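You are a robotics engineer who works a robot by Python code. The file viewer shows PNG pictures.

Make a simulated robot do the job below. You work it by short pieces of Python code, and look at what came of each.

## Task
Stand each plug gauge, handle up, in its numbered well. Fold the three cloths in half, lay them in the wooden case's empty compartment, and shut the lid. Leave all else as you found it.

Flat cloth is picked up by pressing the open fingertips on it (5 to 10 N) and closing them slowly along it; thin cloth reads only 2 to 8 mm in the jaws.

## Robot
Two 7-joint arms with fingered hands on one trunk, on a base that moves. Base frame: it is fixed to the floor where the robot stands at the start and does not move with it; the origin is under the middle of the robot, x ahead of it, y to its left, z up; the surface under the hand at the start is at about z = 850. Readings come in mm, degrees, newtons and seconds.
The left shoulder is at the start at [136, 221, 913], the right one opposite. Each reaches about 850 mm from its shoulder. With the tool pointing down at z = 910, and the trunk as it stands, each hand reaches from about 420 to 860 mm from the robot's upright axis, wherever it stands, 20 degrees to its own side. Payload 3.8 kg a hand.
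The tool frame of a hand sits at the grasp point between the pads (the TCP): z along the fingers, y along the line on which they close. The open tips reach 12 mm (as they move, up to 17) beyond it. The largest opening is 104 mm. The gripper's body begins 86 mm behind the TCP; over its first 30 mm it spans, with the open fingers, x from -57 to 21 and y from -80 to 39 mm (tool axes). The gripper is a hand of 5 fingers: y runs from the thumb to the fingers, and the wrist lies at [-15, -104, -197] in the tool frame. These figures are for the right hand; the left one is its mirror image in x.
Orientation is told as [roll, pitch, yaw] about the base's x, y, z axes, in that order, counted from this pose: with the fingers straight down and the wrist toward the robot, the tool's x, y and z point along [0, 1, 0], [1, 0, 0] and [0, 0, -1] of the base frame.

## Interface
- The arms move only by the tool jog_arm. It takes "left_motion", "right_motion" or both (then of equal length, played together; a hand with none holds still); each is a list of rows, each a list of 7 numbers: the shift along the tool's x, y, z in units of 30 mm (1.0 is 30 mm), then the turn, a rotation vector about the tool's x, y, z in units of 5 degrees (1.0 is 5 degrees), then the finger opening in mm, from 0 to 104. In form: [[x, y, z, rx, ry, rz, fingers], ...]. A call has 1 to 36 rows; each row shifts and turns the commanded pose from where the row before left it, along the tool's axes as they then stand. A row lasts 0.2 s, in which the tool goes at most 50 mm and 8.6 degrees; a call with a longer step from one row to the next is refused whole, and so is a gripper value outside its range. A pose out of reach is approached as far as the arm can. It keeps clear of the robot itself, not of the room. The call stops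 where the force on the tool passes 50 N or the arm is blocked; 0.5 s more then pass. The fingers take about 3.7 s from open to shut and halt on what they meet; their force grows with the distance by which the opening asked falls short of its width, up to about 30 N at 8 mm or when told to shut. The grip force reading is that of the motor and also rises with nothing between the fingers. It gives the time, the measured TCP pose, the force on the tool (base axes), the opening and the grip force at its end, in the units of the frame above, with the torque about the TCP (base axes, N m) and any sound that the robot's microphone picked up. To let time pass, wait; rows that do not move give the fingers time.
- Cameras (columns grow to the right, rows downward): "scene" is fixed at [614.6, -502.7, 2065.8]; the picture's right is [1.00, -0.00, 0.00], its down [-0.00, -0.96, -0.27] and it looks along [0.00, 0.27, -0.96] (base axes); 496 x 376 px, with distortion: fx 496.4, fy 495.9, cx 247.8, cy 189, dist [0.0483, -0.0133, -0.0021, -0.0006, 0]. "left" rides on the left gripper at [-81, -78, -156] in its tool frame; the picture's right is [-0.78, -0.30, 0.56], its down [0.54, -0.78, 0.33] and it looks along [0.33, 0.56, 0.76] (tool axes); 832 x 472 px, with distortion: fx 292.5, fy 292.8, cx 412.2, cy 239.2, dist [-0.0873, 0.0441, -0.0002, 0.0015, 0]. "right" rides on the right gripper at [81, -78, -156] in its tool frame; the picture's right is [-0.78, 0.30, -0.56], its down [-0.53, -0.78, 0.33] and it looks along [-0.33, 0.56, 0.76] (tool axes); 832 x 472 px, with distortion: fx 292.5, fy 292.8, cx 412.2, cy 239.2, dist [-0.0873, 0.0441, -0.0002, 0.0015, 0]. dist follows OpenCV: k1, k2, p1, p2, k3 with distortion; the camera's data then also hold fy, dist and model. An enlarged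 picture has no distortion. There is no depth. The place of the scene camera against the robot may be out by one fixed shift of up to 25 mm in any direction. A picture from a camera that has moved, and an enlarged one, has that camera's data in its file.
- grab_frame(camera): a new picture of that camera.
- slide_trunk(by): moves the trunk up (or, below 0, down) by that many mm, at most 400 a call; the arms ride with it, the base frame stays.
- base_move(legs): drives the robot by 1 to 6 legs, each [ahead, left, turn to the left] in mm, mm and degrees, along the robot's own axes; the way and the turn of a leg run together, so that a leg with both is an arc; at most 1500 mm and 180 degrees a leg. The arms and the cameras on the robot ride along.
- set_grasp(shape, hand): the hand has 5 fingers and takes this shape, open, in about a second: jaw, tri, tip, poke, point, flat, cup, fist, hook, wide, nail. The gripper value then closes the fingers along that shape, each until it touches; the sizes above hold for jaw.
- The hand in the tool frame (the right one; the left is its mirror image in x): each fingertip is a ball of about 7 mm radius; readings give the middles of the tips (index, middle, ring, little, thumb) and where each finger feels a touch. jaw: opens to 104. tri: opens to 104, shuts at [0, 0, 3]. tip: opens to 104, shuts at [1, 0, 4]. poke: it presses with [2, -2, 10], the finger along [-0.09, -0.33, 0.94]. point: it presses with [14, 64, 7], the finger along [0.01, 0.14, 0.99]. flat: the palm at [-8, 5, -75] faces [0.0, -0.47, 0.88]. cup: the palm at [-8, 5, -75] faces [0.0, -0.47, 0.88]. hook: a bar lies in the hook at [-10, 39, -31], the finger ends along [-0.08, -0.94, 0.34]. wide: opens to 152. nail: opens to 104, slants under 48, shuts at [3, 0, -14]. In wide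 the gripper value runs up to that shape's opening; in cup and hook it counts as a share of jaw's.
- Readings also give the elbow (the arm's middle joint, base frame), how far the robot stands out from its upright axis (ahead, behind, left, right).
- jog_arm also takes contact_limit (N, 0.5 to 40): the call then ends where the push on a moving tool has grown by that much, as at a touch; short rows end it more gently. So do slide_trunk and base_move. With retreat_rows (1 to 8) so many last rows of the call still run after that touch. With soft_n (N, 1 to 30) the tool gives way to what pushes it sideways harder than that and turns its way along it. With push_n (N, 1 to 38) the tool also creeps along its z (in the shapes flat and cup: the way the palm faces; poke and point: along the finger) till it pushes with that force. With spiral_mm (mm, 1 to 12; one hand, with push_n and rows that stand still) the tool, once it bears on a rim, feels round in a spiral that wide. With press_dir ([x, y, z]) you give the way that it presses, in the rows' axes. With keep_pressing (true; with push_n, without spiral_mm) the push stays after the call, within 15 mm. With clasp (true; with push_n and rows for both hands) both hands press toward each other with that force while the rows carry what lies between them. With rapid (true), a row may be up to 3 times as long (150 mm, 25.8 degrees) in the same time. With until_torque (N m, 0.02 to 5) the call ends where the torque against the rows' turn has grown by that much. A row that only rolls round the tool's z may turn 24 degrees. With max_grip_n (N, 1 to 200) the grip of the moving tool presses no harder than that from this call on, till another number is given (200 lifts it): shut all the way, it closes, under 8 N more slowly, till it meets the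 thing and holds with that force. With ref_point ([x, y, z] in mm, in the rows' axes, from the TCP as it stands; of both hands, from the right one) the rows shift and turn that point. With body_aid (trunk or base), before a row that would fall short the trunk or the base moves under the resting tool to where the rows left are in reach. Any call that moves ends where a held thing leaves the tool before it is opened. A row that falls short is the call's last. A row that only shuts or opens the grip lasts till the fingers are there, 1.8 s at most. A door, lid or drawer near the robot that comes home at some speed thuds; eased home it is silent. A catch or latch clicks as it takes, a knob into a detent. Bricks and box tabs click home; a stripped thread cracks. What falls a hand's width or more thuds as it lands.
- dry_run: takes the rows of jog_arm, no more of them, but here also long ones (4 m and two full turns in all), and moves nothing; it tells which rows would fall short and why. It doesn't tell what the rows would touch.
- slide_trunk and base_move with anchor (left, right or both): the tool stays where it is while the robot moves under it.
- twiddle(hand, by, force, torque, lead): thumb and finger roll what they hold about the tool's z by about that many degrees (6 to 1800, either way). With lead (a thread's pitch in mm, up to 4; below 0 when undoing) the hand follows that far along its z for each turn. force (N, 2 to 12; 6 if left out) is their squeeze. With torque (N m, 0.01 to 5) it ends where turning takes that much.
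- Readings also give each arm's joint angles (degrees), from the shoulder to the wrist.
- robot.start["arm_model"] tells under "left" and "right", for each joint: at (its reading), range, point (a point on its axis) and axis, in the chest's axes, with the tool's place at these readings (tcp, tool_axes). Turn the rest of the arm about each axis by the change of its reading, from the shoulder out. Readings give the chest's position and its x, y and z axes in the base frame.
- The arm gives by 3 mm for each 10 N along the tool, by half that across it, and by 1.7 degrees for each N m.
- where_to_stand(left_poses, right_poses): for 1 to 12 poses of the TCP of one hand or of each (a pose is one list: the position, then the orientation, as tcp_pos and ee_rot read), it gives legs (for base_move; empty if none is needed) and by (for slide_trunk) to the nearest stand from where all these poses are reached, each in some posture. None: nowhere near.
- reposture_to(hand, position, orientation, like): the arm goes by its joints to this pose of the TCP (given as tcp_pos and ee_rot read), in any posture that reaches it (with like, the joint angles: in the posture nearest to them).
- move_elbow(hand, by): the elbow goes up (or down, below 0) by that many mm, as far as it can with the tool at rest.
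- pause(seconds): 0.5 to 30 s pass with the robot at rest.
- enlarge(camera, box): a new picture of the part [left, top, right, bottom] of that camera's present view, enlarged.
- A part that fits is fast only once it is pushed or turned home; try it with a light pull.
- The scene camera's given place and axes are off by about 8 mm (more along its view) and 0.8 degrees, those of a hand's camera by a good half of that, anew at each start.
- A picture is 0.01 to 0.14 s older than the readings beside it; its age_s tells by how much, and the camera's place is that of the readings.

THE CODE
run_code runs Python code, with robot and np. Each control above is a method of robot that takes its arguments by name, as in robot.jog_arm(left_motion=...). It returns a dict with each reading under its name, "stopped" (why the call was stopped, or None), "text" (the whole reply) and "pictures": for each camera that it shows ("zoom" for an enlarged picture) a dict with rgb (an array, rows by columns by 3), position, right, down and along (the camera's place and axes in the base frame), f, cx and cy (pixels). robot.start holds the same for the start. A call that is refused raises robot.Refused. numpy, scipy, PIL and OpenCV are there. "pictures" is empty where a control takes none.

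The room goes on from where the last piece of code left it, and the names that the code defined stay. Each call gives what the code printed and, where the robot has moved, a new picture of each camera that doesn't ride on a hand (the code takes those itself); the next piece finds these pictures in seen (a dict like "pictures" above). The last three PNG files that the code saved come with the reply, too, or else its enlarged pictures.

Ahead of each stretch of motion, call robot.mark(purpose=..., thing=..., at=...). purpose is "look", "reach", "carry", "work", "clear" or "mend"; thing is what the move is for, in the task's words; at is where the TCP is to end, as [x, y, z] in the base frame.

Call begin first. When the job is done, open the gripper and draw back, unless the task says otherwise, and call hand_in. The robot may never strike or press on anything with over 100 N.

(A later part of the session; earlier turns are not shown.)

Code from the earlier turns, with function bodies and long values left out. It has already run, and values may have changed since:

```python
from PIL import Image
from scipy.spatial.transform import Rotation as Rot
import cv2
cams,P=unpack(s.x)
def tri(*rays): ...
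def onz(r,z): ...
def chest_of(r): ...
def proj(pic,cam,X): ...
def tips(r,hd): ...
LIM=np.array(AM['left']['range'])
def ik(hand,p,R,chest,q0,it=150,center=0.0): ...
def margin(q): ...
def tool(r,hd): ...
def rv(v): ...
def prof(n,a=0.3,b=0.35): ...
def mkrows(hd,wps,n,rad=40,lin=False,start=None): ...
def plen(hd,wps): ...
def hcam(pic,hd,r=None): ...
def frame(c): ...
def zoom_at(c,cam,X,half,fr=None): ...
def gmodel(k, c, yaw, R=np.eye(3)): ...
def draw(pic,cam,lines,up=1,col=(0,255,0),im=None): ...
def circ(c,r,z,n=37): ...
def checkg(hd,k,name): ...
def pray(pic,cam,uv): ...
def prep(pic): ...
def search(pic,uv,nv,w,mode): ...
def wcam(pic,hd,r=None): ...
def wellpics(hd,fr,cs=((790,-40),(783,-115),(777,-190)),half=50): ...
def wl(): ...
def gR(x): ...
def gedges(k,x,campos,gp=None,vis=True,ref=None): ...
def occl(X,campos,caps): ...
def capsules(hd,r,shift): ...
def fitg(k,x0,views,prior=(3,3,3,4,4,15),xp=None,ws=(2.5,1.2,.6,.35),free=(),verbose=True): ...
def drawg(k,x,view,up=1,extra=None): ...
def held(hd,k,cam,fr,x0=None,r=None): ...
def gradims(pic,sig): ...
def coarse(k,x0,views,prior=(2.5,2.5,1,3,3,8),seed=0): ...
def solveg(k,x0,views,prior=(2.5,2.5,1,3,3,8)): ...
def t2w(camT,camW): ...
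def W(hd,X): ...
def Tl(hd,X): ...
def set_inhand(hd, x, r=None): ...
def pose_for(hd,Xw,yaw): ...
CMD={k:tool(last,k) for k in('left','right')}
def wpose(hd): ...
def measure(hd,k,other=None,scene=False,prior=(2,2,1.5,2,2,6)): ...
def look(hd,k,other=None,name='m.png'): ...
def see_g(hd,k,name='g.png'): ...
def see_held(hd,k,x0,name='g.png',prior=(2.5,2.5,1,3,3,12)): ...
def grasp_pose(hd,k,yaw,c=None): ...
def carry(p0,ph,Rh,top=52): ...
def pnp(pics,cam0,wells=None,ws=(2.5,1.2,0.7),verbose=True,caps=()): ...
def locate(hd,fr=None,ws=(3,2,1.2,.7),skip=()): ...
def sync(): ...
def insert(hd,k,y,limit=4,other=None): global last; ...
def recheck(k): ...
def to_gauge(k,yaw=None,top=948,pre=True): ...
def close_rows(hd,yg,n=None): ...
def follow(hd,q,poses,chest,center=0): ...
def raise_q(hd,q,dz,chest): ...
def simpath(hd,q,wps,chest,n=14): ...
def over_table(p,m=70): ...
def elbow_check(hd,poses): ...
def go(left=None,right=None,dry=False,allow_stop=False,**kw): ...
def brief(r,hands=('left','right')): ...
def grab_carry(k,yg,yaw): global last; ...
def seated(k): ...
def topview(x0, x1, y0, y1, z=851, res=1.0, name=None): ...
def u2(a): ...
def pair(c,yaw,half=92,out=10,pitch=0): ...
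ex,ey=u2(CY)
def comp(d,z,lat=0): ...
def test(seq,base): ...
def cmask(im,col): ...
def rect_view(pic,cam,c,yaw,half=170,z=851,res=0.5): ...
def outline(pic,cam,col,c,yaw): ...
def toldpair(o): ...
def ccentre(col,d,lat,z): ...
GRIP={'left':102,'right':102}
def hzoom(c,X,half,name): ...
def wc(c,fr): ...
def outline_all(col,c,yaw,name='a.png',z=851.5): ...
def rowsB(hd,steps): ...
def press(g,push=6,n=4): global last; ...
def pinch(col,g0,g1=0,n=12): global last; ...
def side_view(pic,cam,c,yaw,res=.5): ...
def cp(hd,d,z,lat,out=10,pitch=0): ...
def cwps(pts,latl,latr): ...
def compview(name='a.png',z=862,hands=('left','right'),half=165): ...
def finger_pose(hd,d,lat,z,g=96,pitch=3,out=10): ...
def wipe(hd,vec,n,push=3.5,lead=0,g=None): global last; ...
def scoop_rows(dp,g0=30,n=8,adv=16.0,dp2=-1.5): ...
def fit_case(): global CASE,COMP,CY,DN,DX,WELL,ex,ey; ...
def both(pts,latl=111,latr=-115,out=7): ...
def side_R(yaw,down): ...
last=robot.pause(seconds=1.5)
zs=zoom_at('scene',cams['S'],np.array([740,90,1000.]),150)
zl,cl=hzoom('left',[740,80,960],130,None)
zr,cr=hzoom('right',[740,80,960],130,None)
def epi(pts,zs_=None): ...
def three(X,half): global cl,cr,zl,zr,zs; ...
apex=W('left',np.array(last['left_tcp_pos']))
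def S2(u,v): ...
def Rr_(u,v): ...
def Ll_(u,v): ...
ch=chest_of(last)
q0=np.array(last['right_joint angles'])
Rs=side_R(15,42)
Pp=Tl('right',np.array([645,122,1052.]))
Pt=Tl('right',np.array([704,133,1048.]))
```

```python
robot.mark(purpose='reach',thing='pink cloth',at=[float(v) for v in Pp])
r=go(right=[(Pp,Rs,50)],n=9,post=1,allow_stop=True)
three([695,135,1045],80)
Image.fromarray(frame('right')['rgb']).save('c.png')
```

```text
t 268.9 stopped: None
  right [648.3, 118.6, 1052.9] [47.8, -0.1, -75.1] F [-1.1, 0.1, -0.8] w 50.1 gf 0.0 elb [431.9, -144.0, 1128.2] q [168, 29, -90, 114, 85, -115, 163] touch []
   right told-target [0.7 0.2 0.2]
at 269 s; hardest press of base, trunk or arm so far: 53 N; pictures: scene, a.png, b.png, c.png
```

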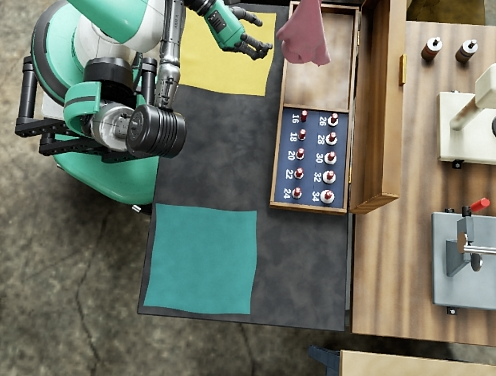

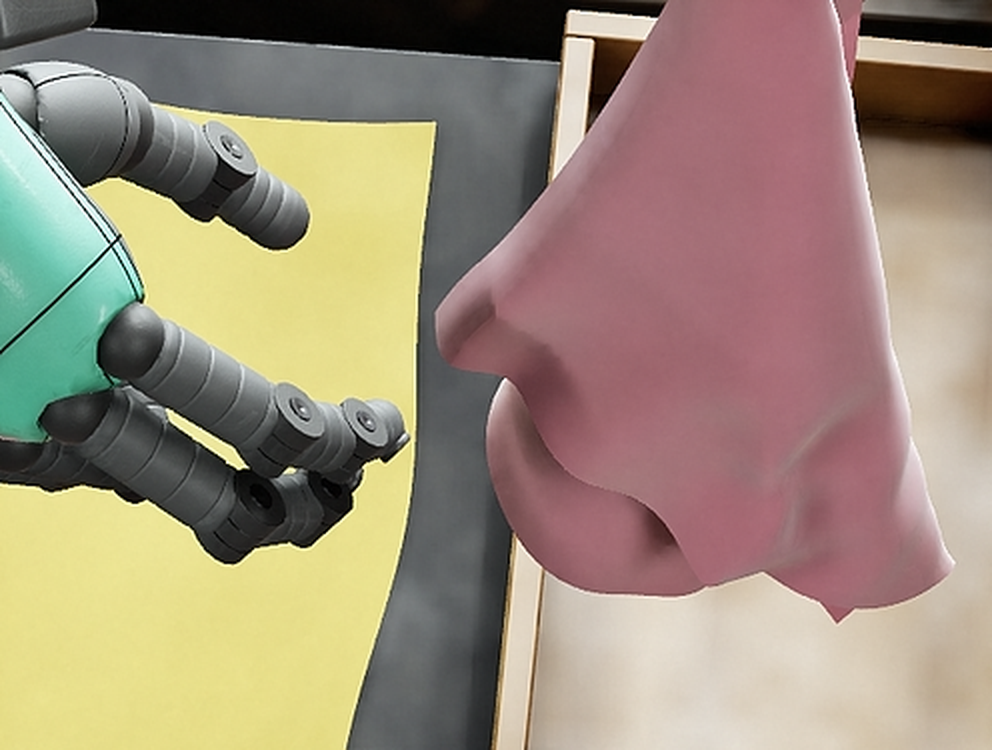

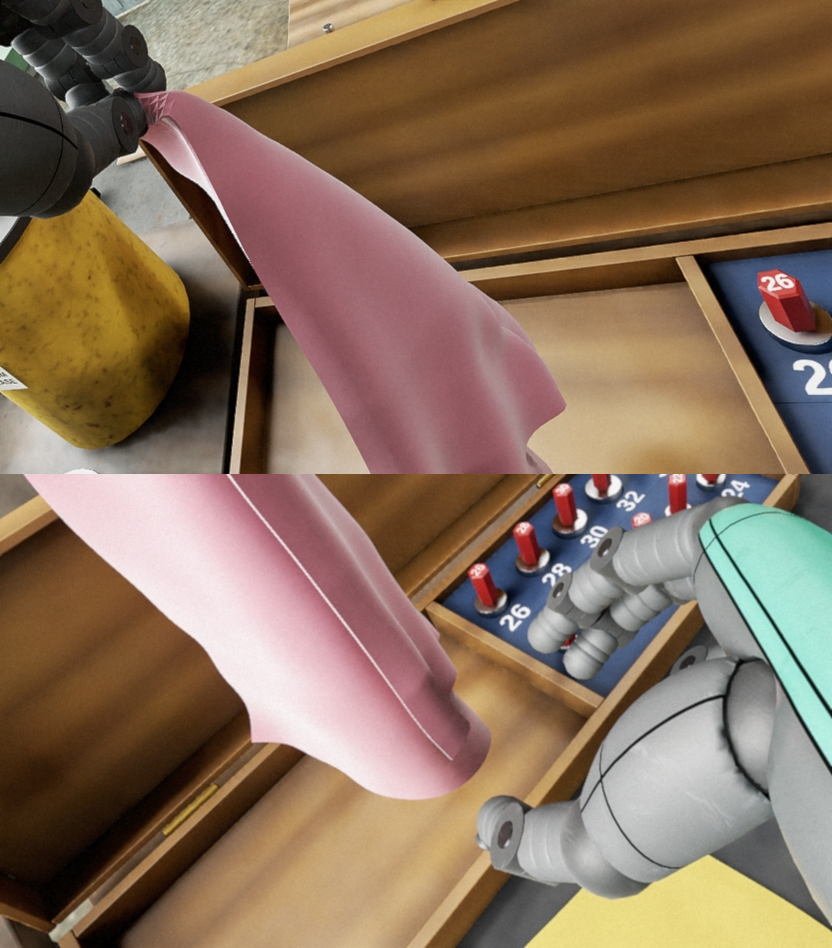

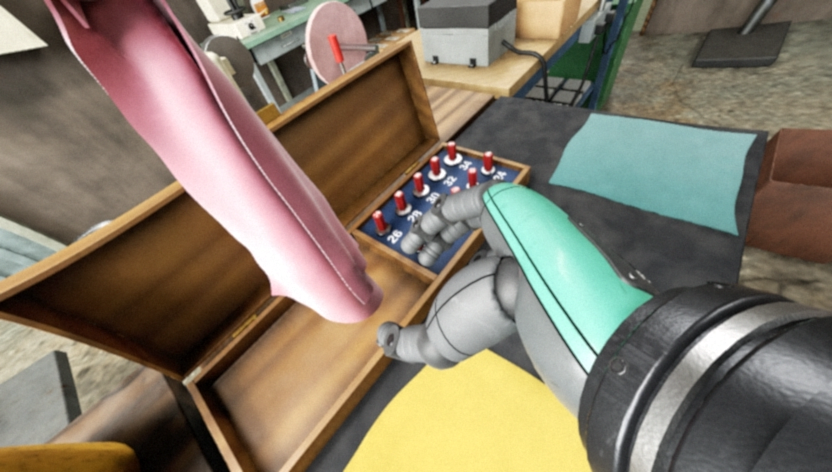

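```python
for nm,rs in dict(c1=[S2(437,318),Rr_(452,285)],c2=[S2(450,366),Rr_(452,285)],c3=[S2(450,366),Rr_(470,251)],c4=[S2(500,376),Rr_(470,251)],k=[S2(495,305),Rr_(436,222)],k2=[S2(495,305),Rr_(453,217)],lobe=[S2(487,430),Rr_(410,325)],lobe2=[S2(560,580),Rr_(490,265)]).items():
    X,e=tri(*rs); print(nm,X.round(1),e,'dist',round(np.linalg.norm(X-apex)))
z2,c2=hzoom('right',[688,140,1035],35,None); Image.fromarray(z2['rgb']).save('a.png')
# epipolar line of the right-camera corner in the scene zoom
im=cv2.resize(zs['rgb'],None,fx=2,fy=2,interpolation=cv2.INTER_CUBIC)
for uv,col in (((452,285),(0,255,0)),((470,251),(0,255,255)),((400,203),(255,255,0))):
    ry=Rr_(*uv)
    for z in range(1000,1100,10):
        u,v=proj(zs,cams['S'],onz(ry,z))[0][0]*2; cv2.circle(im,(int(u),int(v)),2,col,-1); cv2.putText(im,str(z),(int(u)+3,int(v)),0,.4,col)
Image.fromarray(im).save('b.png')
print(W('right',np.array(last['right_tcp_pos'])))
```

```text
c1 [ 683.   141.3 1026.8] [1.0, 1.0] dist 206
c2 [ 688.6  137.3 1014.2] [3.3, 3.3] dist 217
c3 [ 685.6  127.3 1027.2] [0.7, 0.7] dist 205
c4 [ 695.   126.4 1019.3] [3.6, 3.6] dist 211
k [ 694.   130.5 1046.7] [1.3, 1.3] dist 184
k2 [ 691.5  127.5 1048. ] [4.2, 4.2] dist 183
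lobe [706.9 148.1 978.8] [12.4, 12.4] dist 248
lobe2 [717.  107.3 957. ] [0.3, 0.3] dist 270
[ 646.6  123.  1053.1]
at 269 s; hardest press of base, trunk or arm so far: 53 N; pictures: a.png, b.png
```

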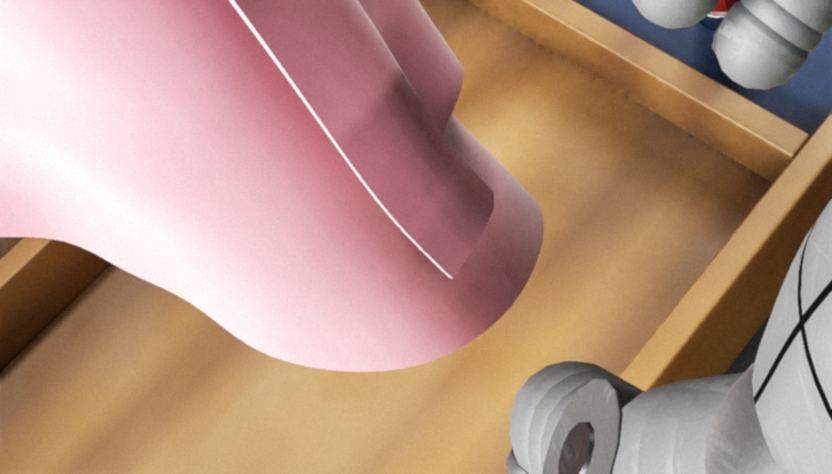

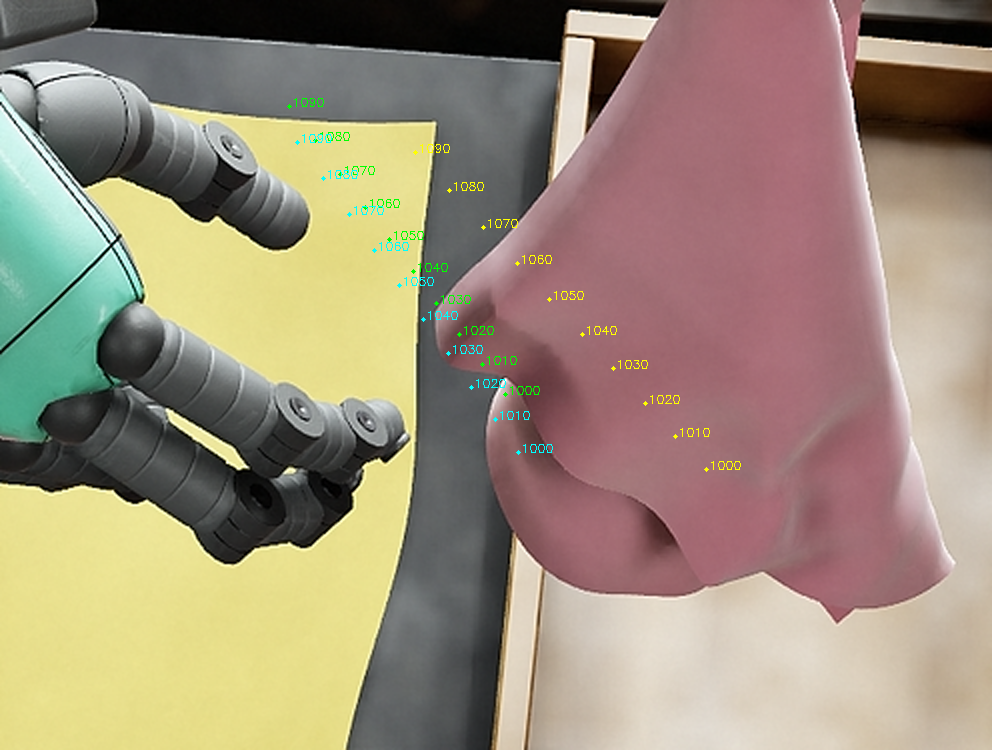

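```python
Pt=Tl('right',np.array([700,130,1040.]))
robot.mark(purpose='reach',thing='pink cloth',at=[float(v) for v in Pt])
r=go(right=[(Pt,Rs,46)],n=5,allow_stop=True)
last=robot.jog_arm(right_motion=[[0]*6+[0]],max_grip_n=12); GRIP['right']=0; brief(last,('right',))
def tt(hd):
    p,R=tool(last,hd); return ((tips(last,hd)-p)@R).round(1)[[0,1,4]].tolist()
print(tt('left'),tt('right'))
three([695,135,1045],70)
```

```text
t 270.7 stopped: None
  right [703.3, 126.0, 1041.1] [47.8, -0.1, -75.1] F [-1.3, 0.2, -0.8] w 45.9 gf 0.0 elb [452.9, -131.1, 1116.0] q [163, 26, -94, 107, 78, -111, 159] touch []
   right told-target [ 0.7 -0.   0.5]
t 273.8 stopped: None
  right [703.1, 126.0, 1041.3] [47.8, -0.1, -75.1] F [-1.1, 0.2, -0.9] w 0.0 gf 11.9 elb [452.9, -131.1, 1116.0] q [163, 26, -94, 107, 78, -111, 159] touch []
[[-9.2, 5.9, 4.2], [9.8, 2.9, 2.6], [-0.5, -1.5, 0.7]] [[10.6, 4.1, 5.4], [-13.6, -1.3, 4.3], [0.8, -9.3, 4.5]]
at 275 s; hardest press of base, trunk or arm so far: 53 N; pictures: scene, a.png, b.png
```

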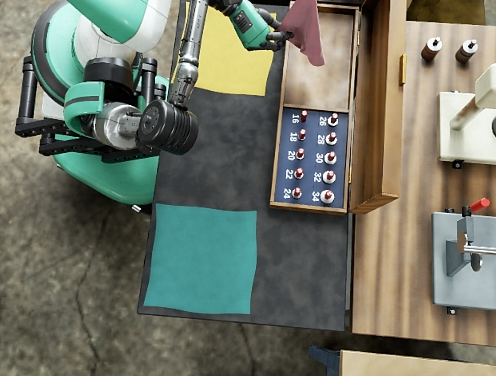

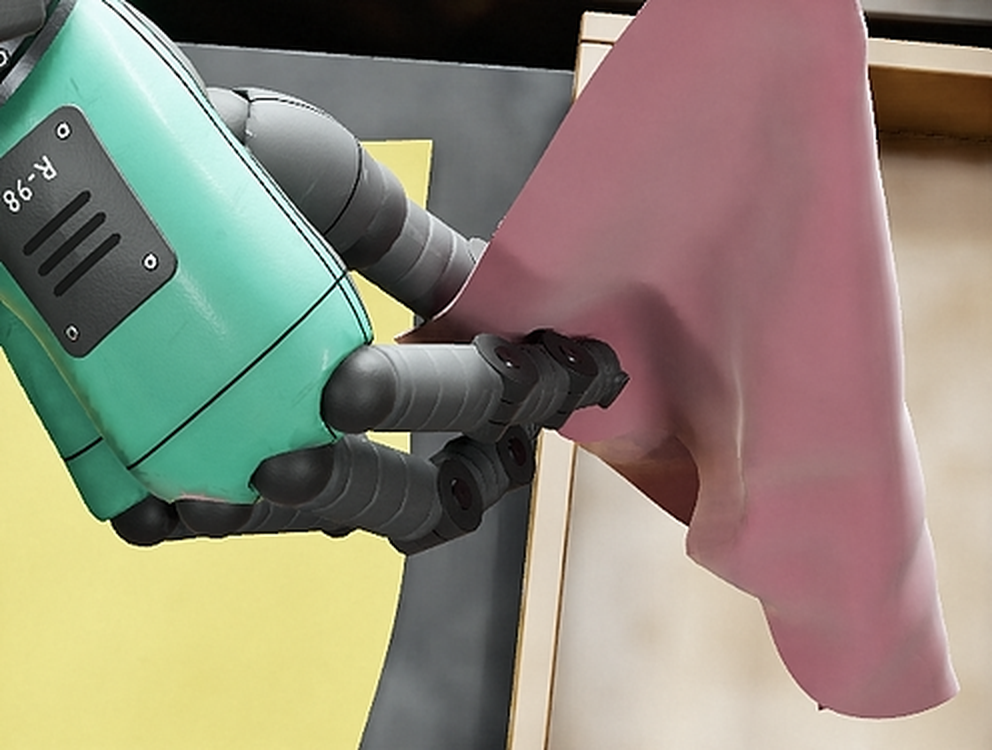

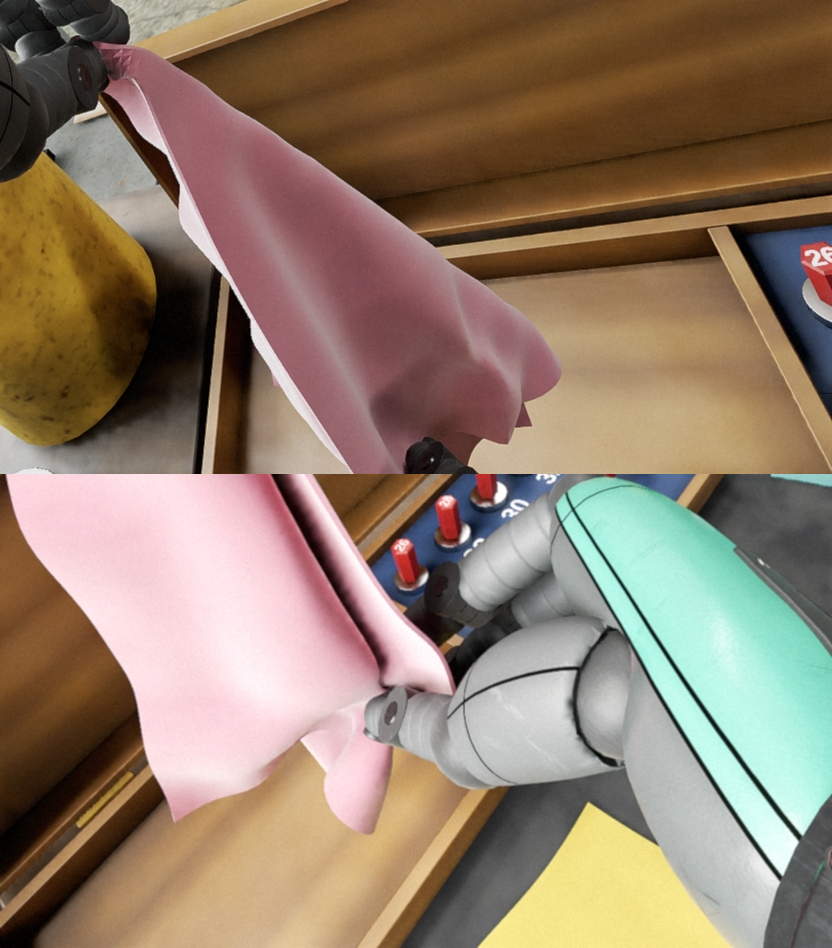

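```python
z2,c2=hzoom('right',W('right',np.array(last['right_tcp_pos'])),30,None); Image.fromarray(z2['rgb']).resize((1248,711),Image.LANCZOS).save('a.png')
```

```text
at 275 s; hardest press of base, trunk or arm so far: 53 N; pictures: a.png
```

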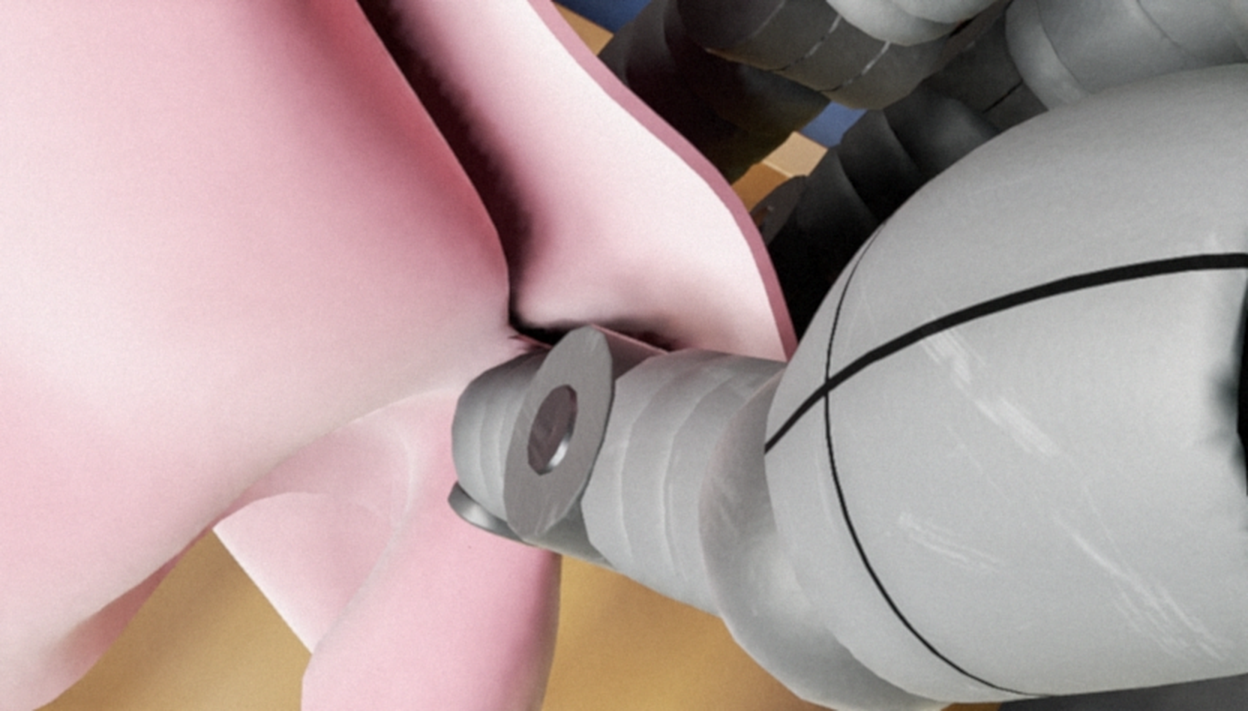

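```python
sync(); robot.mark(purpose='mend',thing='pink cloth',at=[690,122,1041])
d=np.array([-13.5,-3.5,0])
rows=rowsB('right',[((0,0,0),18),(d/2,18),(d/2,18),((0,0,0),18),((0,0,0),0)])
last=robot.jog_arm(right_motion=rows,max_grip_n=12); sync(); GRIP['right']=0; brief(last,('right',))
print(tt('left'),tt('right'))
three([695,135,1045],70)
```

```text
t 278.3 stopped: None
  right [689.8, 122.2, 1040.8] [47.8, -0.1, -75.1] F [-1.1, 0.2, -0.6] w 0.0 gf 11.7 elb [447.0, -137.2, 1119.0] q [164, 27, -93, 109, 80, -111, 161] touch []
[[-9.2, 5.9, 4.2], [9.8, 2.9, 2.6], [-0.5, -1.5, 0.7]] [[9.5, 2.6, 4.5], [-8.2, 5.5, 5.7], [-0.3, -8.1, 4.7]]
at 279 s; hardest press of base, trunk or arm so far: 53 N; pictures: scene, a.png, b.png
```

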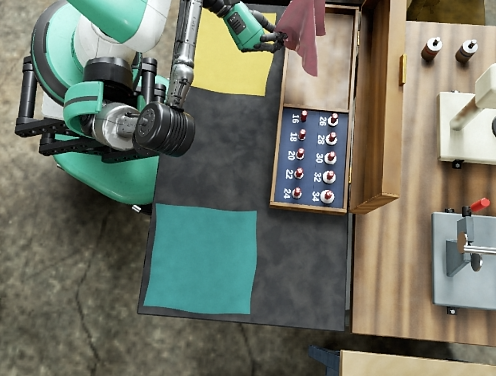

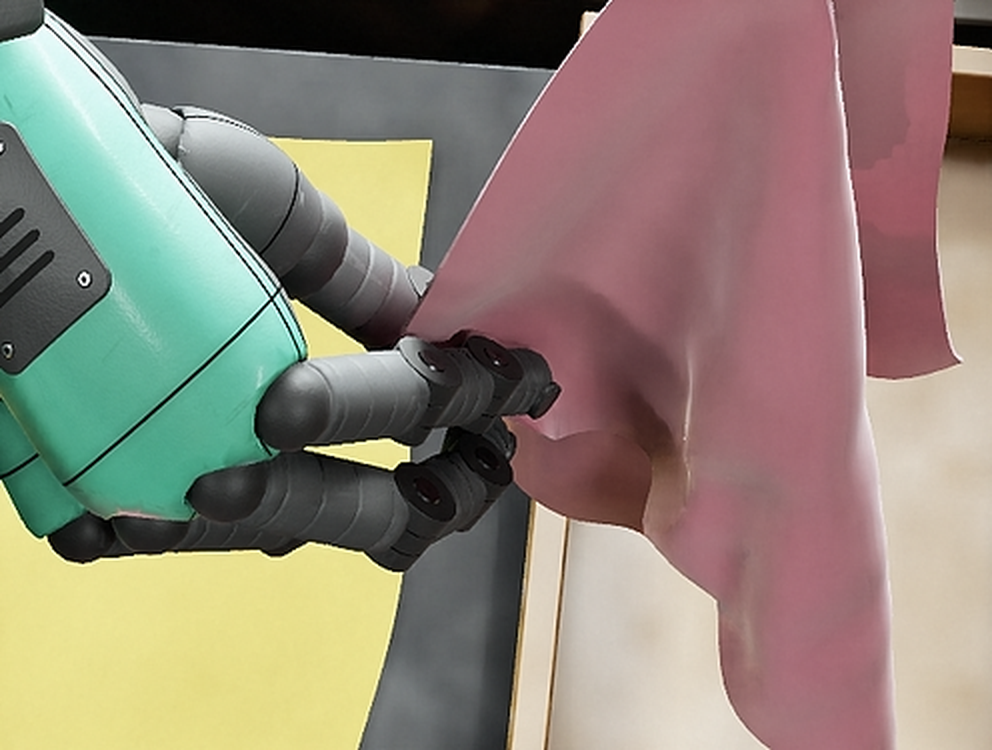

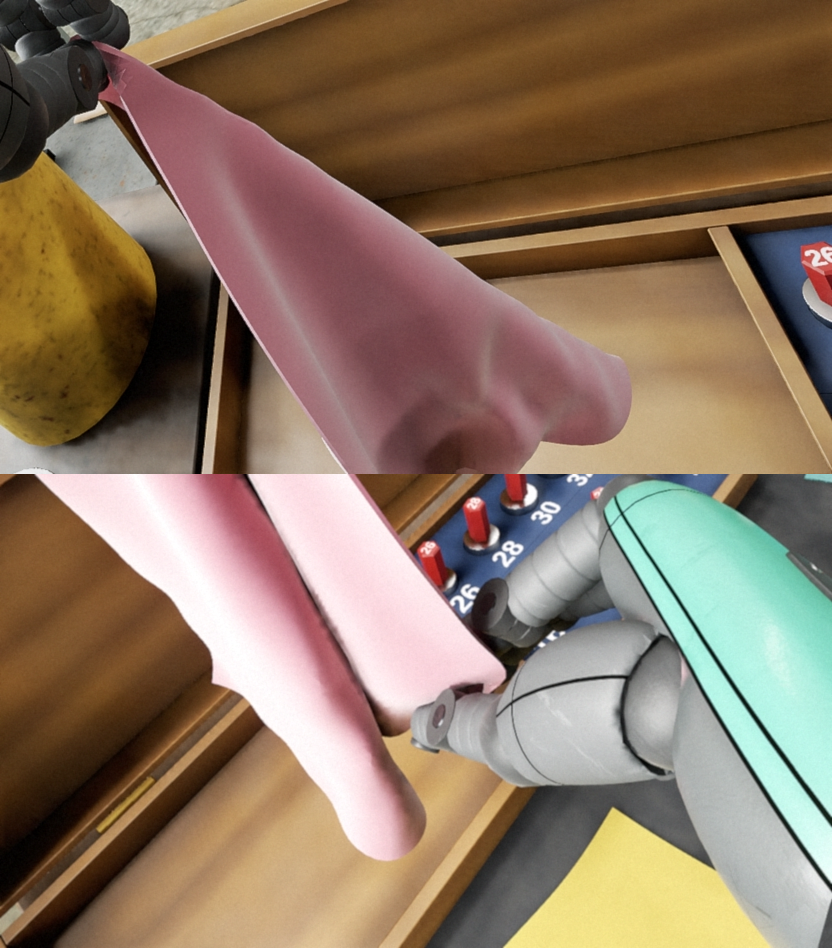

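```python
from scipy.spatial.transform import Slerp
def play(dry=False,allow_stop=True,post=0,P=None,**kw):
    """P: {hand:[(told pos,R,grip)]} one pose per row"""
    global last
    args={}
    for hd,L in P.items():
        pc,Rc=CMD[hd]; rows=[]
        for p,R,g in L:
            rows.append([float(v) for v in list(Rc.T@(p-pc)/30)+list(np.degrees(Rot.from_matrix(Rc.T@R).as_rotvec())/5)+[g]]); pc,Rc=p,R
        args[hd+'_motion']=rows+[[0]*6+[float(L[-1][2])]]*post
    if dry:
        A=np.vstack(list(args.values())); print('max step %.1f mm %.1f deg'%(np.linalg.norm(A[:,:3],axis=1).max()*30,np.linalg.norm(A[:,3:6],axis=1).max()*5))
        t=robot.dry_run(**args)['text']; print([l for l in t.split('\n') if 'fingertips' not in l])
        for hd,L in P.items(): elbow_check(hd,[(p,R) for p,R,g in L])
        return
    last=robot.jog_arm(**args,**kw)
    for hd,L in P.items():
        GRIP[hd]=L[-1][2]; CMD[hd]=(L[-1][0],L[-1][1])
        if last['stopped'] or np.linalg.norm(CMD[hd][0]-last[hd+'_tcp_pos'])>6 or 'push_n' in kw or 'soft_n' in kw: CMD[hd]=tool(last,hd)
    brief(last,tuple(P))
    if last['stopped'] and not allow_stop: raise RuntimeError(last['stopped'])
    return last
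def slerp(R0,R1,s): return Slerp([0,1],Rot.from_matrix([R0,R1]))(float(np.clip(s,0,1))).as_matrix()
sync()
pl0,pr0=W('left',CMD['left'][0]),W('right',CMD['right'][0]); print(np.linalg.norm(pl0-pr0))
tl,tr=cp('left',35,1128,93,7,-22),cp('right',35,1128,-93,7,-22)
pl1,pr1=W('left',tl[0]),W('right',tr[0])
P={'left':[],'right':[]}
for s in prof(16):
    m=(pl0+pr0)/2*(1-s)+(pl1+pr1)/2*s; m[2]+=12*np.sin(np.pi*s); v=(pl0-pr0)*(1-s)+(pl1-pr1)*s; v*= (189*(1-s)+186*s-8*np.sin(np.pi*s))/np.linalg.norm(v)
    P['left'].append((Tl('left',m+v/2),slerp(CMD['left'][1],tl[1],s),0)); P['right'].append((Tl('right',m-v/2),slerp(CMD['right'][1],tr[1],s),0))
play(P=P,dry=True)
```

```text
190.95697420704573
max step 17.5 mm 7.3 deg
['every row is in reach']
  sim left elbow min over table 1127 margin 6 err 0.1 end elbow [ 486.  535. 1064.] [147.  30. -68.  84.  72. -88.  40.]
  sim right elbow min over table 1106 margin 3 err 0.1 end elbow [ 429. -176. 1110.] [166.  36. -91.  88.  82. -84.  51.]
at 279 s; hardest press of base, trunk or arm so far: 53 N; pictures: scene
```

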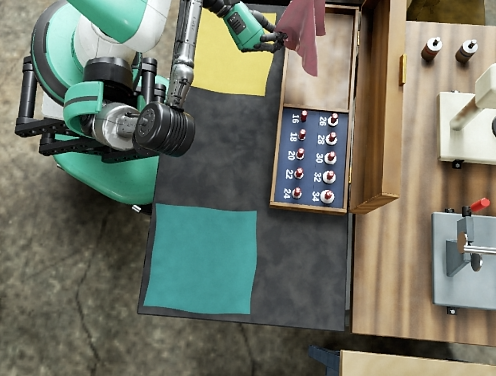

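```python
robot.mark(purpose='carry',thing='pink cloth',at=[float(v) for v in tr[0]])
play(P=P,post=3)
print(tt('left'),tt('right'))
three(comp(35,1000,0),190)
```

```text
t 283.1 stopped: None
  left [763.4, 262.7, 1130.5] [2.5, -21.8, -13.5] F [0.1, -0.3, -0.2] w 0.0 gf 11.9 elb [493.0, 531.1, 1056.0] q [145, 29, -64, 84, 69, -90, 39] touch []
  right [749.9, 76.2, 1129.4] [-2.9, -22.2, 1.1] F [-0.8, -0.2, -0.8] w 0.0 gf 12.0 elb [462.0, -171.0, 1079.0] q [154, 35, -75, 89, 71, -93, 49] touch []
[[-9.2, 5.9, 4.2], [10.4, 4.0, 3.9], [0.9, -1.8, 0.8]] [[9.5, 2.6, 4.5], [-8.3, 5.5, 6.1], [-0.9, -6.9, 3.8]]
Traceback (most recent call last):
  File "code108", line 4, in <module>
    three(comp(35,1000,0),190)
    ~~~~~^^^^^^^^^^^^^^^^^^^^^
  File "code97", line 6, in three
    zl,cl=hzoom('left',X,half,None); zr,cr=hzoom('right',X,half,None)
          ~~~~~^^^^^^^^^^^^^^^^^^^^
  File "code61", line 3, in hzoom
    fr=frame(c); cT=hcam(fr,c); cam=(W(c,cT[0]),TW[c][0]@cT[1]); z=zoom_at(c,cam,np.array(X,float),half,fr);
                                                                   ~~~~~~~^^^^^^^^^^^^^^^^^^^^^^^^^^^^^^^^^
  File "code17", line 10, in zoom_at
    return robot.enlarge(camera=c,box=[int(round(t)) for t in(u-hw,v-hh,u+hw,v+hh)])['pictures']['zoom']
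           ~~~~~~~~~~~~~^^^^^^^^^^^^^^^^^^^^^^^^^^^^^^^^^^^^^^^^^^^^^^^^^^^^^^^^^^^^
Refused: -30 is not a number from 0 to 832
at 283 s; hardest press of base, trunk or arm so far: 53 N; pictures: scene, 817_zoom.png
```

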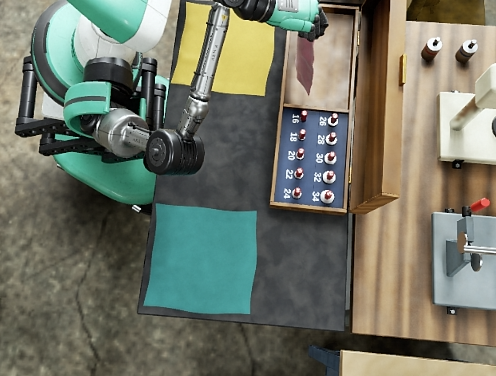

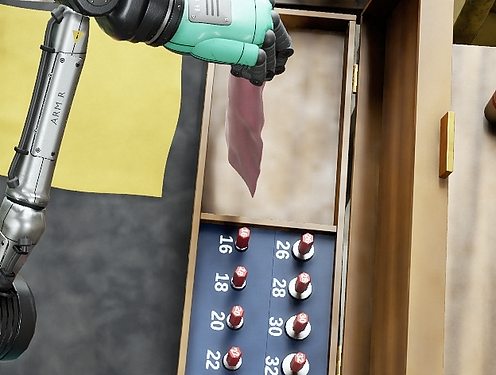

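```python
def full():
    global zs,zl,zr,cl,cr
    zl=frame('left'); zr=frame('right'); cl=wc('left',zl); cr=wc('right',zr)
    Image.fromarray(np.vstack([zl['rgb'],zr['rgb']])).resize((1248,1416),Image.LANCZOS).save('b.png')
full()
zs=zoom_at('scene',cams['S'],comp(35,950,-60),130); Image.fromarray(zs['rgb']).resize((992,750),Image.LANCZOS).save('a.png')
```

```text
at 283 s; hardest press of base, trunk or arm so far: 53 N; pictures: b.png, a.png
```

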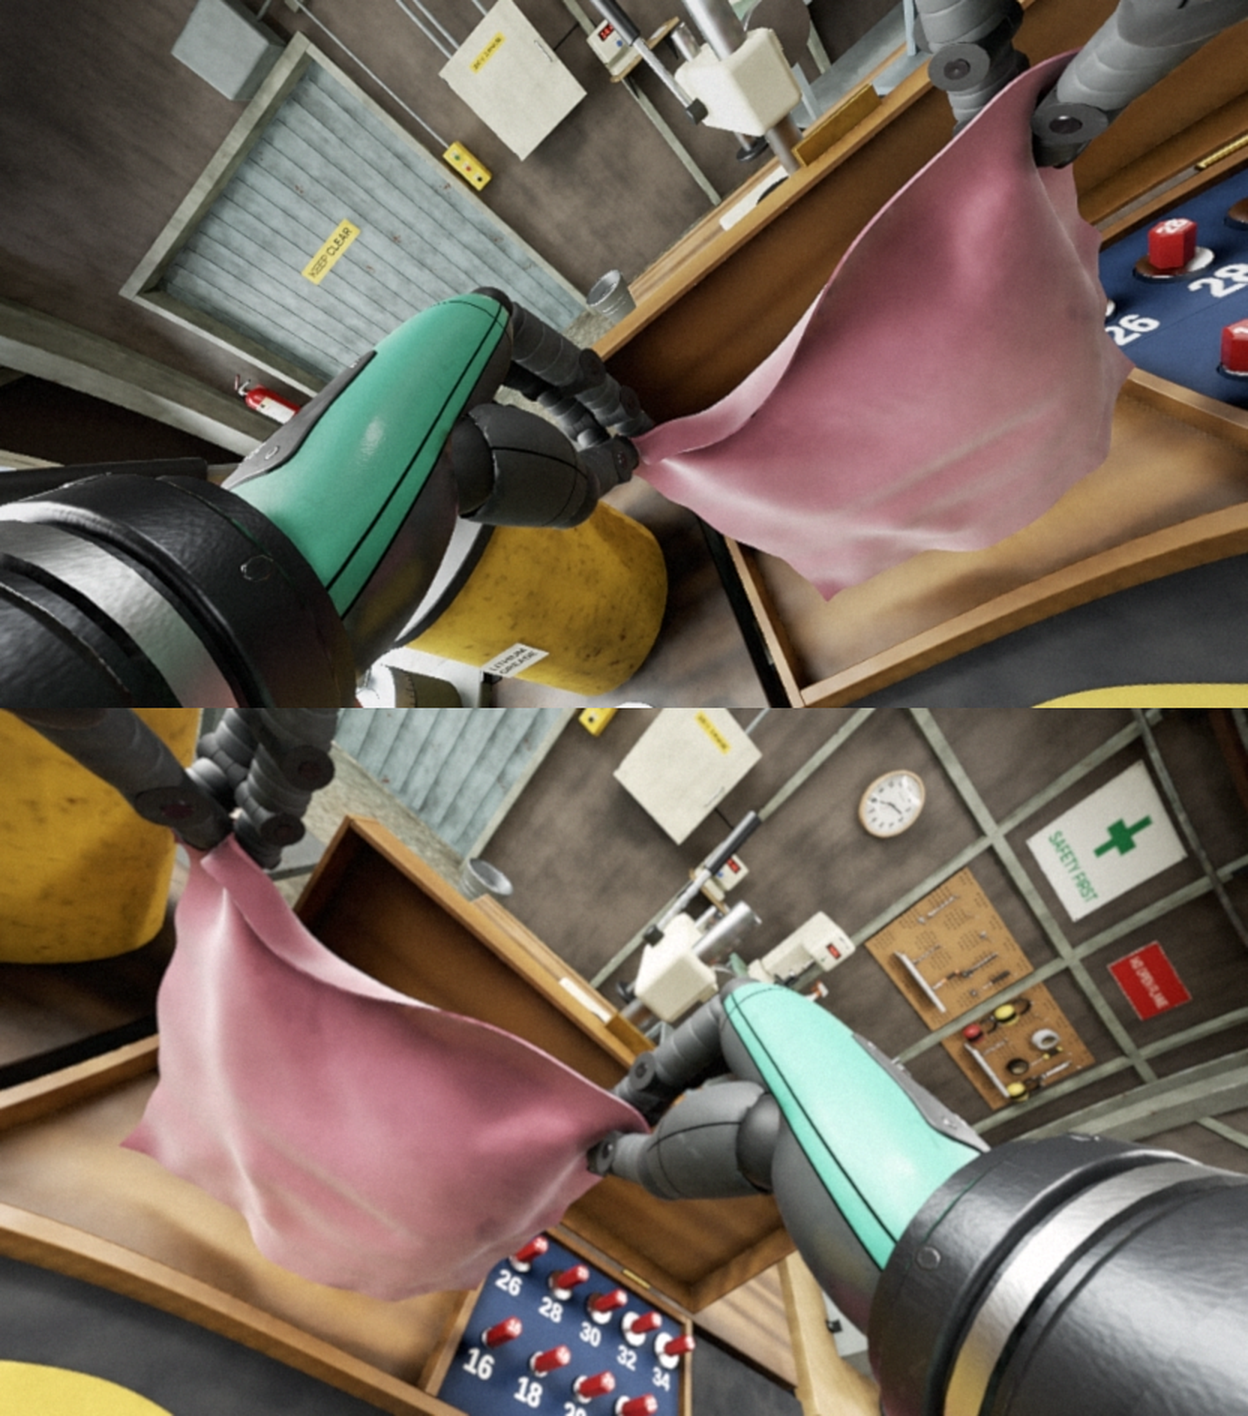

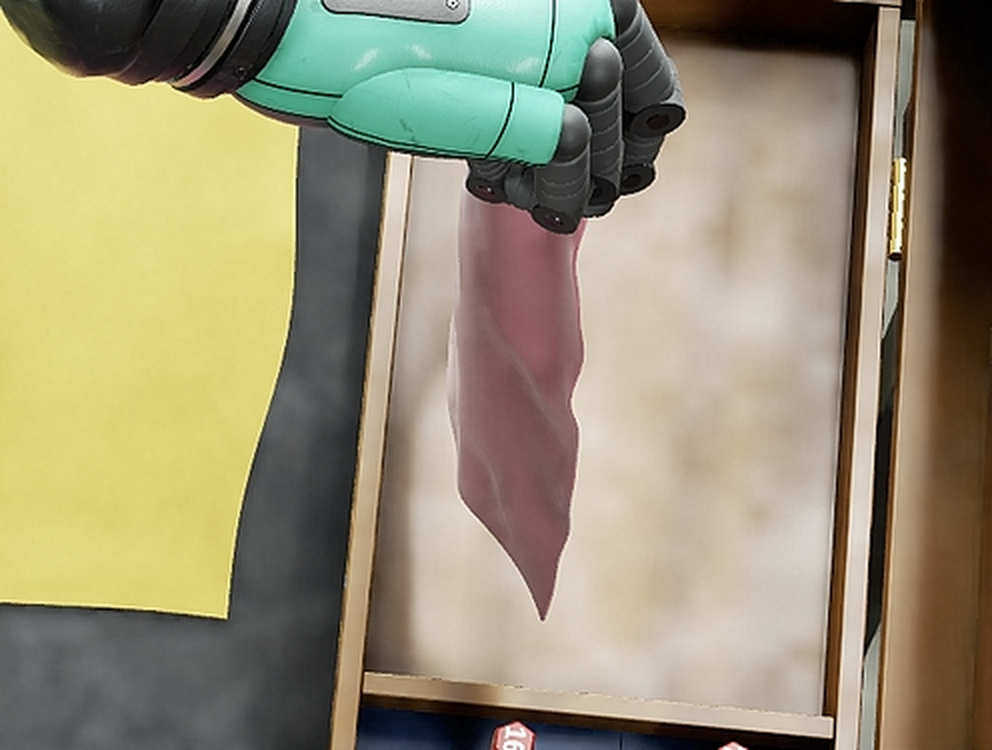

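```python
def LF(u,v): return pray(zl,cl,(u/1.5-.17,v/1.5-.17))
def RF(u,v): return pray(zr,cr,(u/1.5-.17,(v-708)/1.5-.17))
def cc(X): d=X-comp(0,0,0); return np.array([d@ex,d@ey,X[2]]).round(1)
X,e=tri(LF(827,600),RF(121,1143)); print('BL',cc(X),e)
X,e=tri(LF(1135,368),S2(543,621)); print('BR',cc(X),e)
def match(A,B,fa,fb):
    B=np.array(B,float); t=np.linspace(0,len(B)-1,200); Bd=np.c_[np.interp(t,range(len(B)),B[:,0]),np.interp(t,range(len(B)),B[:,1])]
    out=[]
    for a in A:
        rs=[tri(fa(*a),fb(*b)) for b in Bd]; k=np.argmin([sum(r[1]) for r in rs]); out.append(rs[k][0]); print(a,cc(rs[k][0]),rs[k][1],Bd[k].round())
    return np.array(out)
X,e=tri(LF(645,462),RF(203,862)); print('edge start L',cc(X),e)
T=match([(700,447),(745,420),(790,360),(822,292),(870,218),(940,150),(1010,85),(1075,50)],[(203,862),(240,915),(300,965),(380,997),(440,1009),(500,1030),(560,1065),(630,1105),(650,1130)],LF,RF)
print('tcp',cc(W('left',CMD['left'][0])),cc(W('right',CMD['right'][0])))
```

```text
BL [ 24.4  89.3 924.9] [0.5, 0.5]
BR [  58.7 -135.9  917.5] [1.1, 1.1]
edge start L [  31.7   90.  1114.5] [0.2, 0.2]
(700, 447) [  10.1   60.2 1125.7] [0.5, 0.5] [239. 913.]
(745, 420) [ -28.    34.4 1163.7] [0.0, 0.0] [234. 907.]
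(790, 360) [   9.1   16.4 1134.3] [0.1, 0.1] [365. 991.]
(822, 292) [  18.6   -5.5 1140.9] [0.1, 0.1] [ 444. 1010.]
(870, 218) [  37.9  -36.9 1138.2] [0.0, 0.0] [ 528. 1046.]
(940, 150) [  24.9  -57.8 1151.7] [0.0, 0.0] [ 582. 1077.]
(1010, 85) [  12.3  -69.6 1163.3] [0.0, 0.0] [ 621. 1100.]
(1075, 50) [ -22.   -52.1 1184.5] [0.0, 0.0] [ 607. 1092.]
tcp [  34.5   93.3 1126.5] [  36.6  -91.6 1129.9]
at 283 s; hardest press of base, trunk or arm so far: 53 N; pictures: none, as the robot has not moved
```

```python
z1,c1=hzoom('right',W('left',CMD['left'][0]),40,None); z2,c2=hzoom('left',W('left',CMD['left'][0]),30,None)
z3,c3=hzoom('left',W('right',CMD['right'][0]),40,None); z4,c4=hzoom('right',W('right',CMD['right'][0]),35,None)
Image.fromarray(np.vstack([np.hstack([z1['rgb'],z2['rgb']]),np.hstack([z3['rgb'],z4['rgb']])])).save('a.png')
```

```text
at 283 s; hardest press of base, trunk or arm so far: 53 N; pictures: a.png
```

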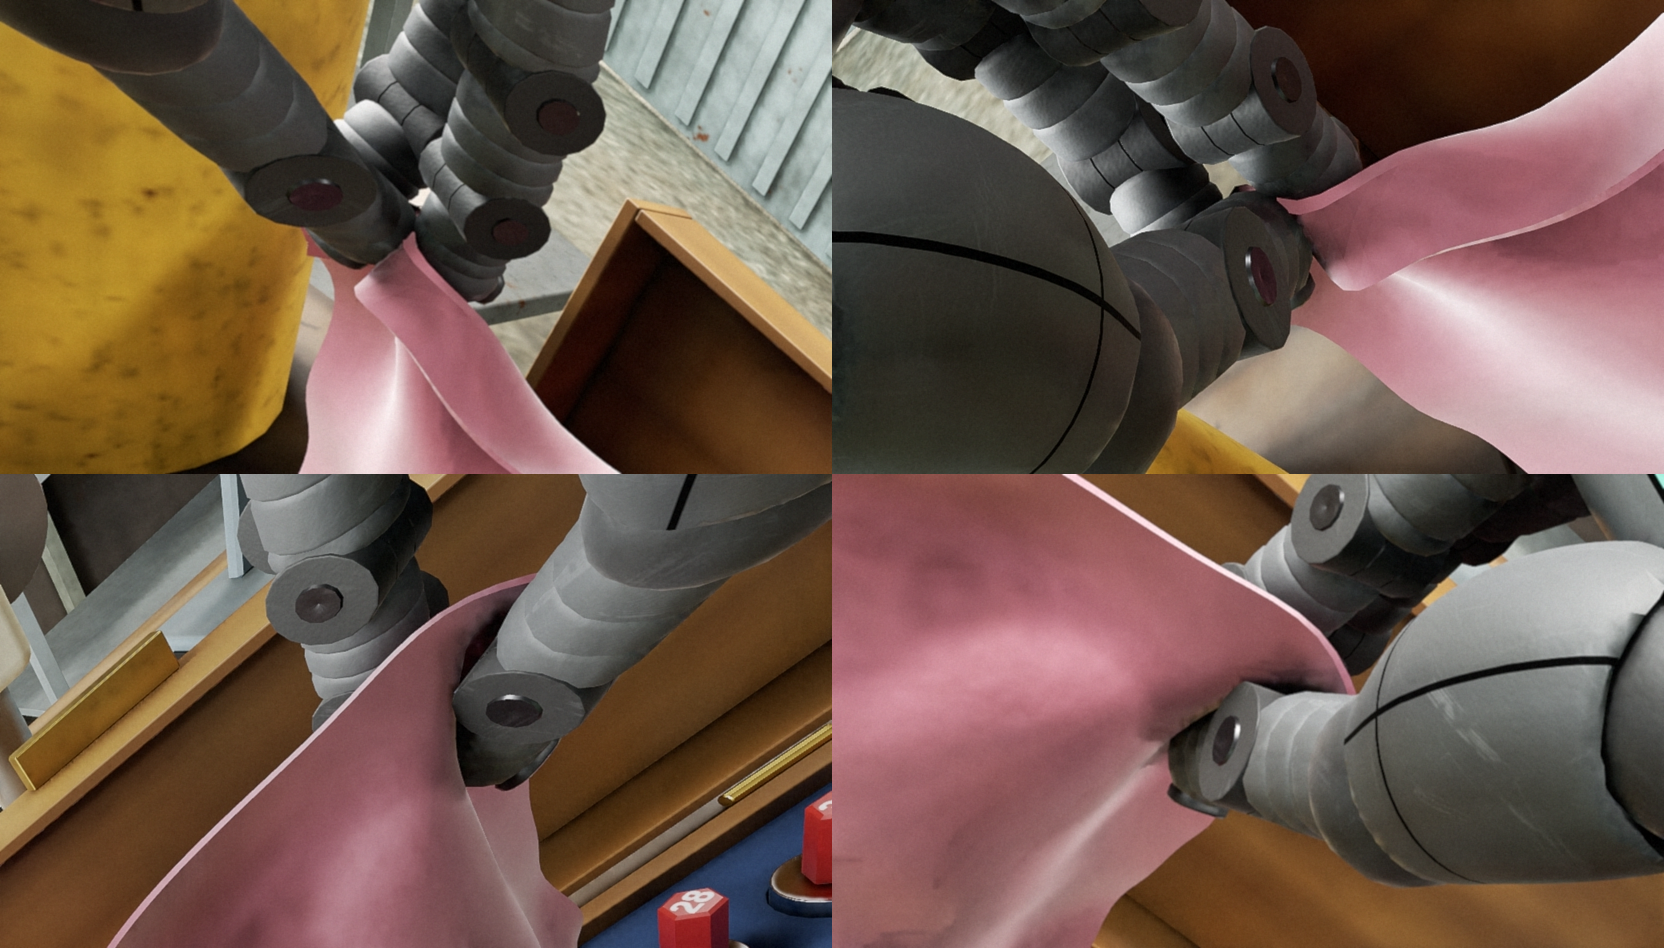

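```python
pl=W('left',CMD['left'][0]); pr=W('right',CMD['right'][0])
for nm,ry,p in (('BL-left',LF(827,600),pl),('BL-right',RF(121,1143),pl),('BR-left',LF(1135,368),pr),('midwave-right',RF(265,1258),pl),('bot-right',RF(390,1298),pl),('bot-left',LF(990,548),pl)):
    print(nm,[ (cc(onz(ry,z)).tolist(),round(np.linalg.norm(onz(ry,z)-p))) for z in (915,900,890)])
print([cc(onz(S2(461,495),z)).tolist() for z in (915,900)])
```

```text
BL-left [([27.7, 91.5, 915.0], 212), ([33.7, 94.8, 900.0], 226), ([37.6, 96.9, 890.0], 237)]
BL-right [([29.1, 92.8, 915.0], 212), ([35.4, 98.1, 900.0], 227), ([39.6, 101.7, 890.0], 237)]
BR-left [([58.7, -137.4, 915.0], 221), ([66.1, -144.6, 900.0], 238), ([71.0, -149.5, 890.0], 249)]
midwave-right [([12.3, -6.0, 915.0], 235), ([17.8, -5.2, 900.0], 248), ([21.5, -4.7, 890.0], 256)]
bot-right [([27.0, -82.6, 915.0], 275), ([33.2, -85.4, 900.0], 288), ([37.3, -87.2, 890.0], 298)]
bot-left [([10.8, -8.1, 915.0], 236), ([15.9, -9.4, 900.0], 249), ([19.3, -10.3, 890.0], 259)]
[[27.7, -89.1, 915.0], [28.4, -81.1, 900.0]]
at 283 s; hardest press of base, trunk or arm so far: 53 N; pictures: none, as the robot has not moved
```

```python
sync()
def path2(L,R_,n,rad=25,lin=False):
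    """L,R_: waypoints (d,z,lat,pitch[,grip]); same spline parameter for both hands"""
    from scipy.interpolate import PchipInterpolator as PC
    P={}
    st={hd:cc(W(hd,CMD[hd][0])) for hd in('left','right')}
    seg=np.linalg.norm(np.diff(np.array([[st['left'][0],st['left'][2],st['left'][1]]]+[w[:3] for w in L]),axis=0),axis=1); s=np.r_[0,np.cumsum(np.maximum(seg,3))]
    u=(np.arange(1,n+1)/n if lin else prof(n))*s[-1]
    for hd,ws in(('left',L),('right',R_)):
        tg=[cp(hd,w[0],w[1],w[2],7,w[3]) for w in ws]
        f=PC(s,np.array([CMD[hd][0]]+[t[0] for t in tg])); sl=Slerp(s,Rot.from_matrix([CMD[hd][1]]+[t[1] for t in tg]))
        gs=[GRIP[hd]]
        for w in ws: gs.append(w[4] if len(w)>4 else gs[-1])
        P[hd]=[(f(t),sl(min(t,s[-1])).as_matrix(),float(gs[max(1,min(np.searchsorted(s,t-1e-6),len(ws)))])) for t in u]
    return P
L=[(22,1100,110,-20),(40,1076,110,-18),(90,1026,110,-12),(136,975,110,-6)]
R_=[(20,1087,-86,-20),(38,1062,-86,-18),(90,1012,-86,-12),(136,961,-86,-6)]
P=path2(L,R_,16); play(P=P,dry=True)
```

```text
max step 18.8 mm 1.5 deg
['every row is in reach']
  sim left elbow min over table 9999 margin 24 err 0.2 end elbow [ 531.  497. 1003.] [132.  22. -70.  65.  71. -82.  29.]
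  sim right elbow min over table 1017 margin 17 err 0.1 end elbow [ 510. -155. 1017.] [137.  31. -82.  77.  73. -82.  45.]
at 283 s; hardest press of base, trunk or arm so far: 53 N; pictures: scene
```

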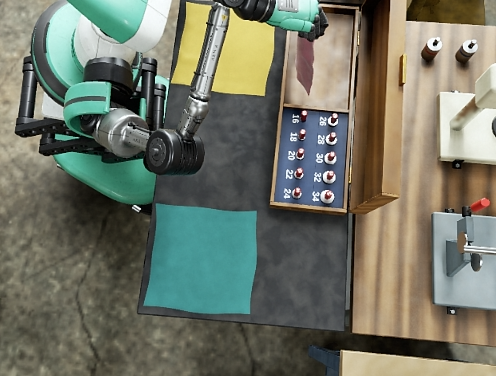

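```python
L[0]=(28,1100,110,-20); R_[0]=(27,1087,-86,-20); L[1]=(42,1076,110,-18); R_[1]=(41,1062,-86,-18)
P=path2(L,R_,16)
robot.mark(purpose='work',thing='pink cloth',at=[float(v) for v in P['right'][-1][0]])
play(P=P,post=1); print(tt('left'),tt('right'))
compview('a.png'); full()
```

```text
t 287.0 stopped: None
  left [866.9, 268.7, 978.7] [0.8, -6.0, -13.4] F [0.2, -0.1, -0.1] w 0.0 gf 12.0 elb [531.7, 496.0, 1002.0] q [132, 22, -70, 65, 70, -82, 28] touch []
  right [849.5, 72.1, 961.8] [-0.4, -6.0, 1.0] F [-0.9, -0.3, -0.3] w 0.0 gf 11.6 elb [510.1, -153.9, 1014.0] q [137, 31, -81, 77, 72, -83, 44] touch []
[[-9.2, 5.9, 4.2], [10.4, 4.0, 3.9], [1.1, -0.5, 0.8]] [[9.5, 2.6, 4.5], [-8.3, 5.5, 6.1], [-0.9, -6.9, 3.8]]
at 287 s; hardest press of base, trunk or arm so far: 53 N; pictures: scene, a.png, b.png
```

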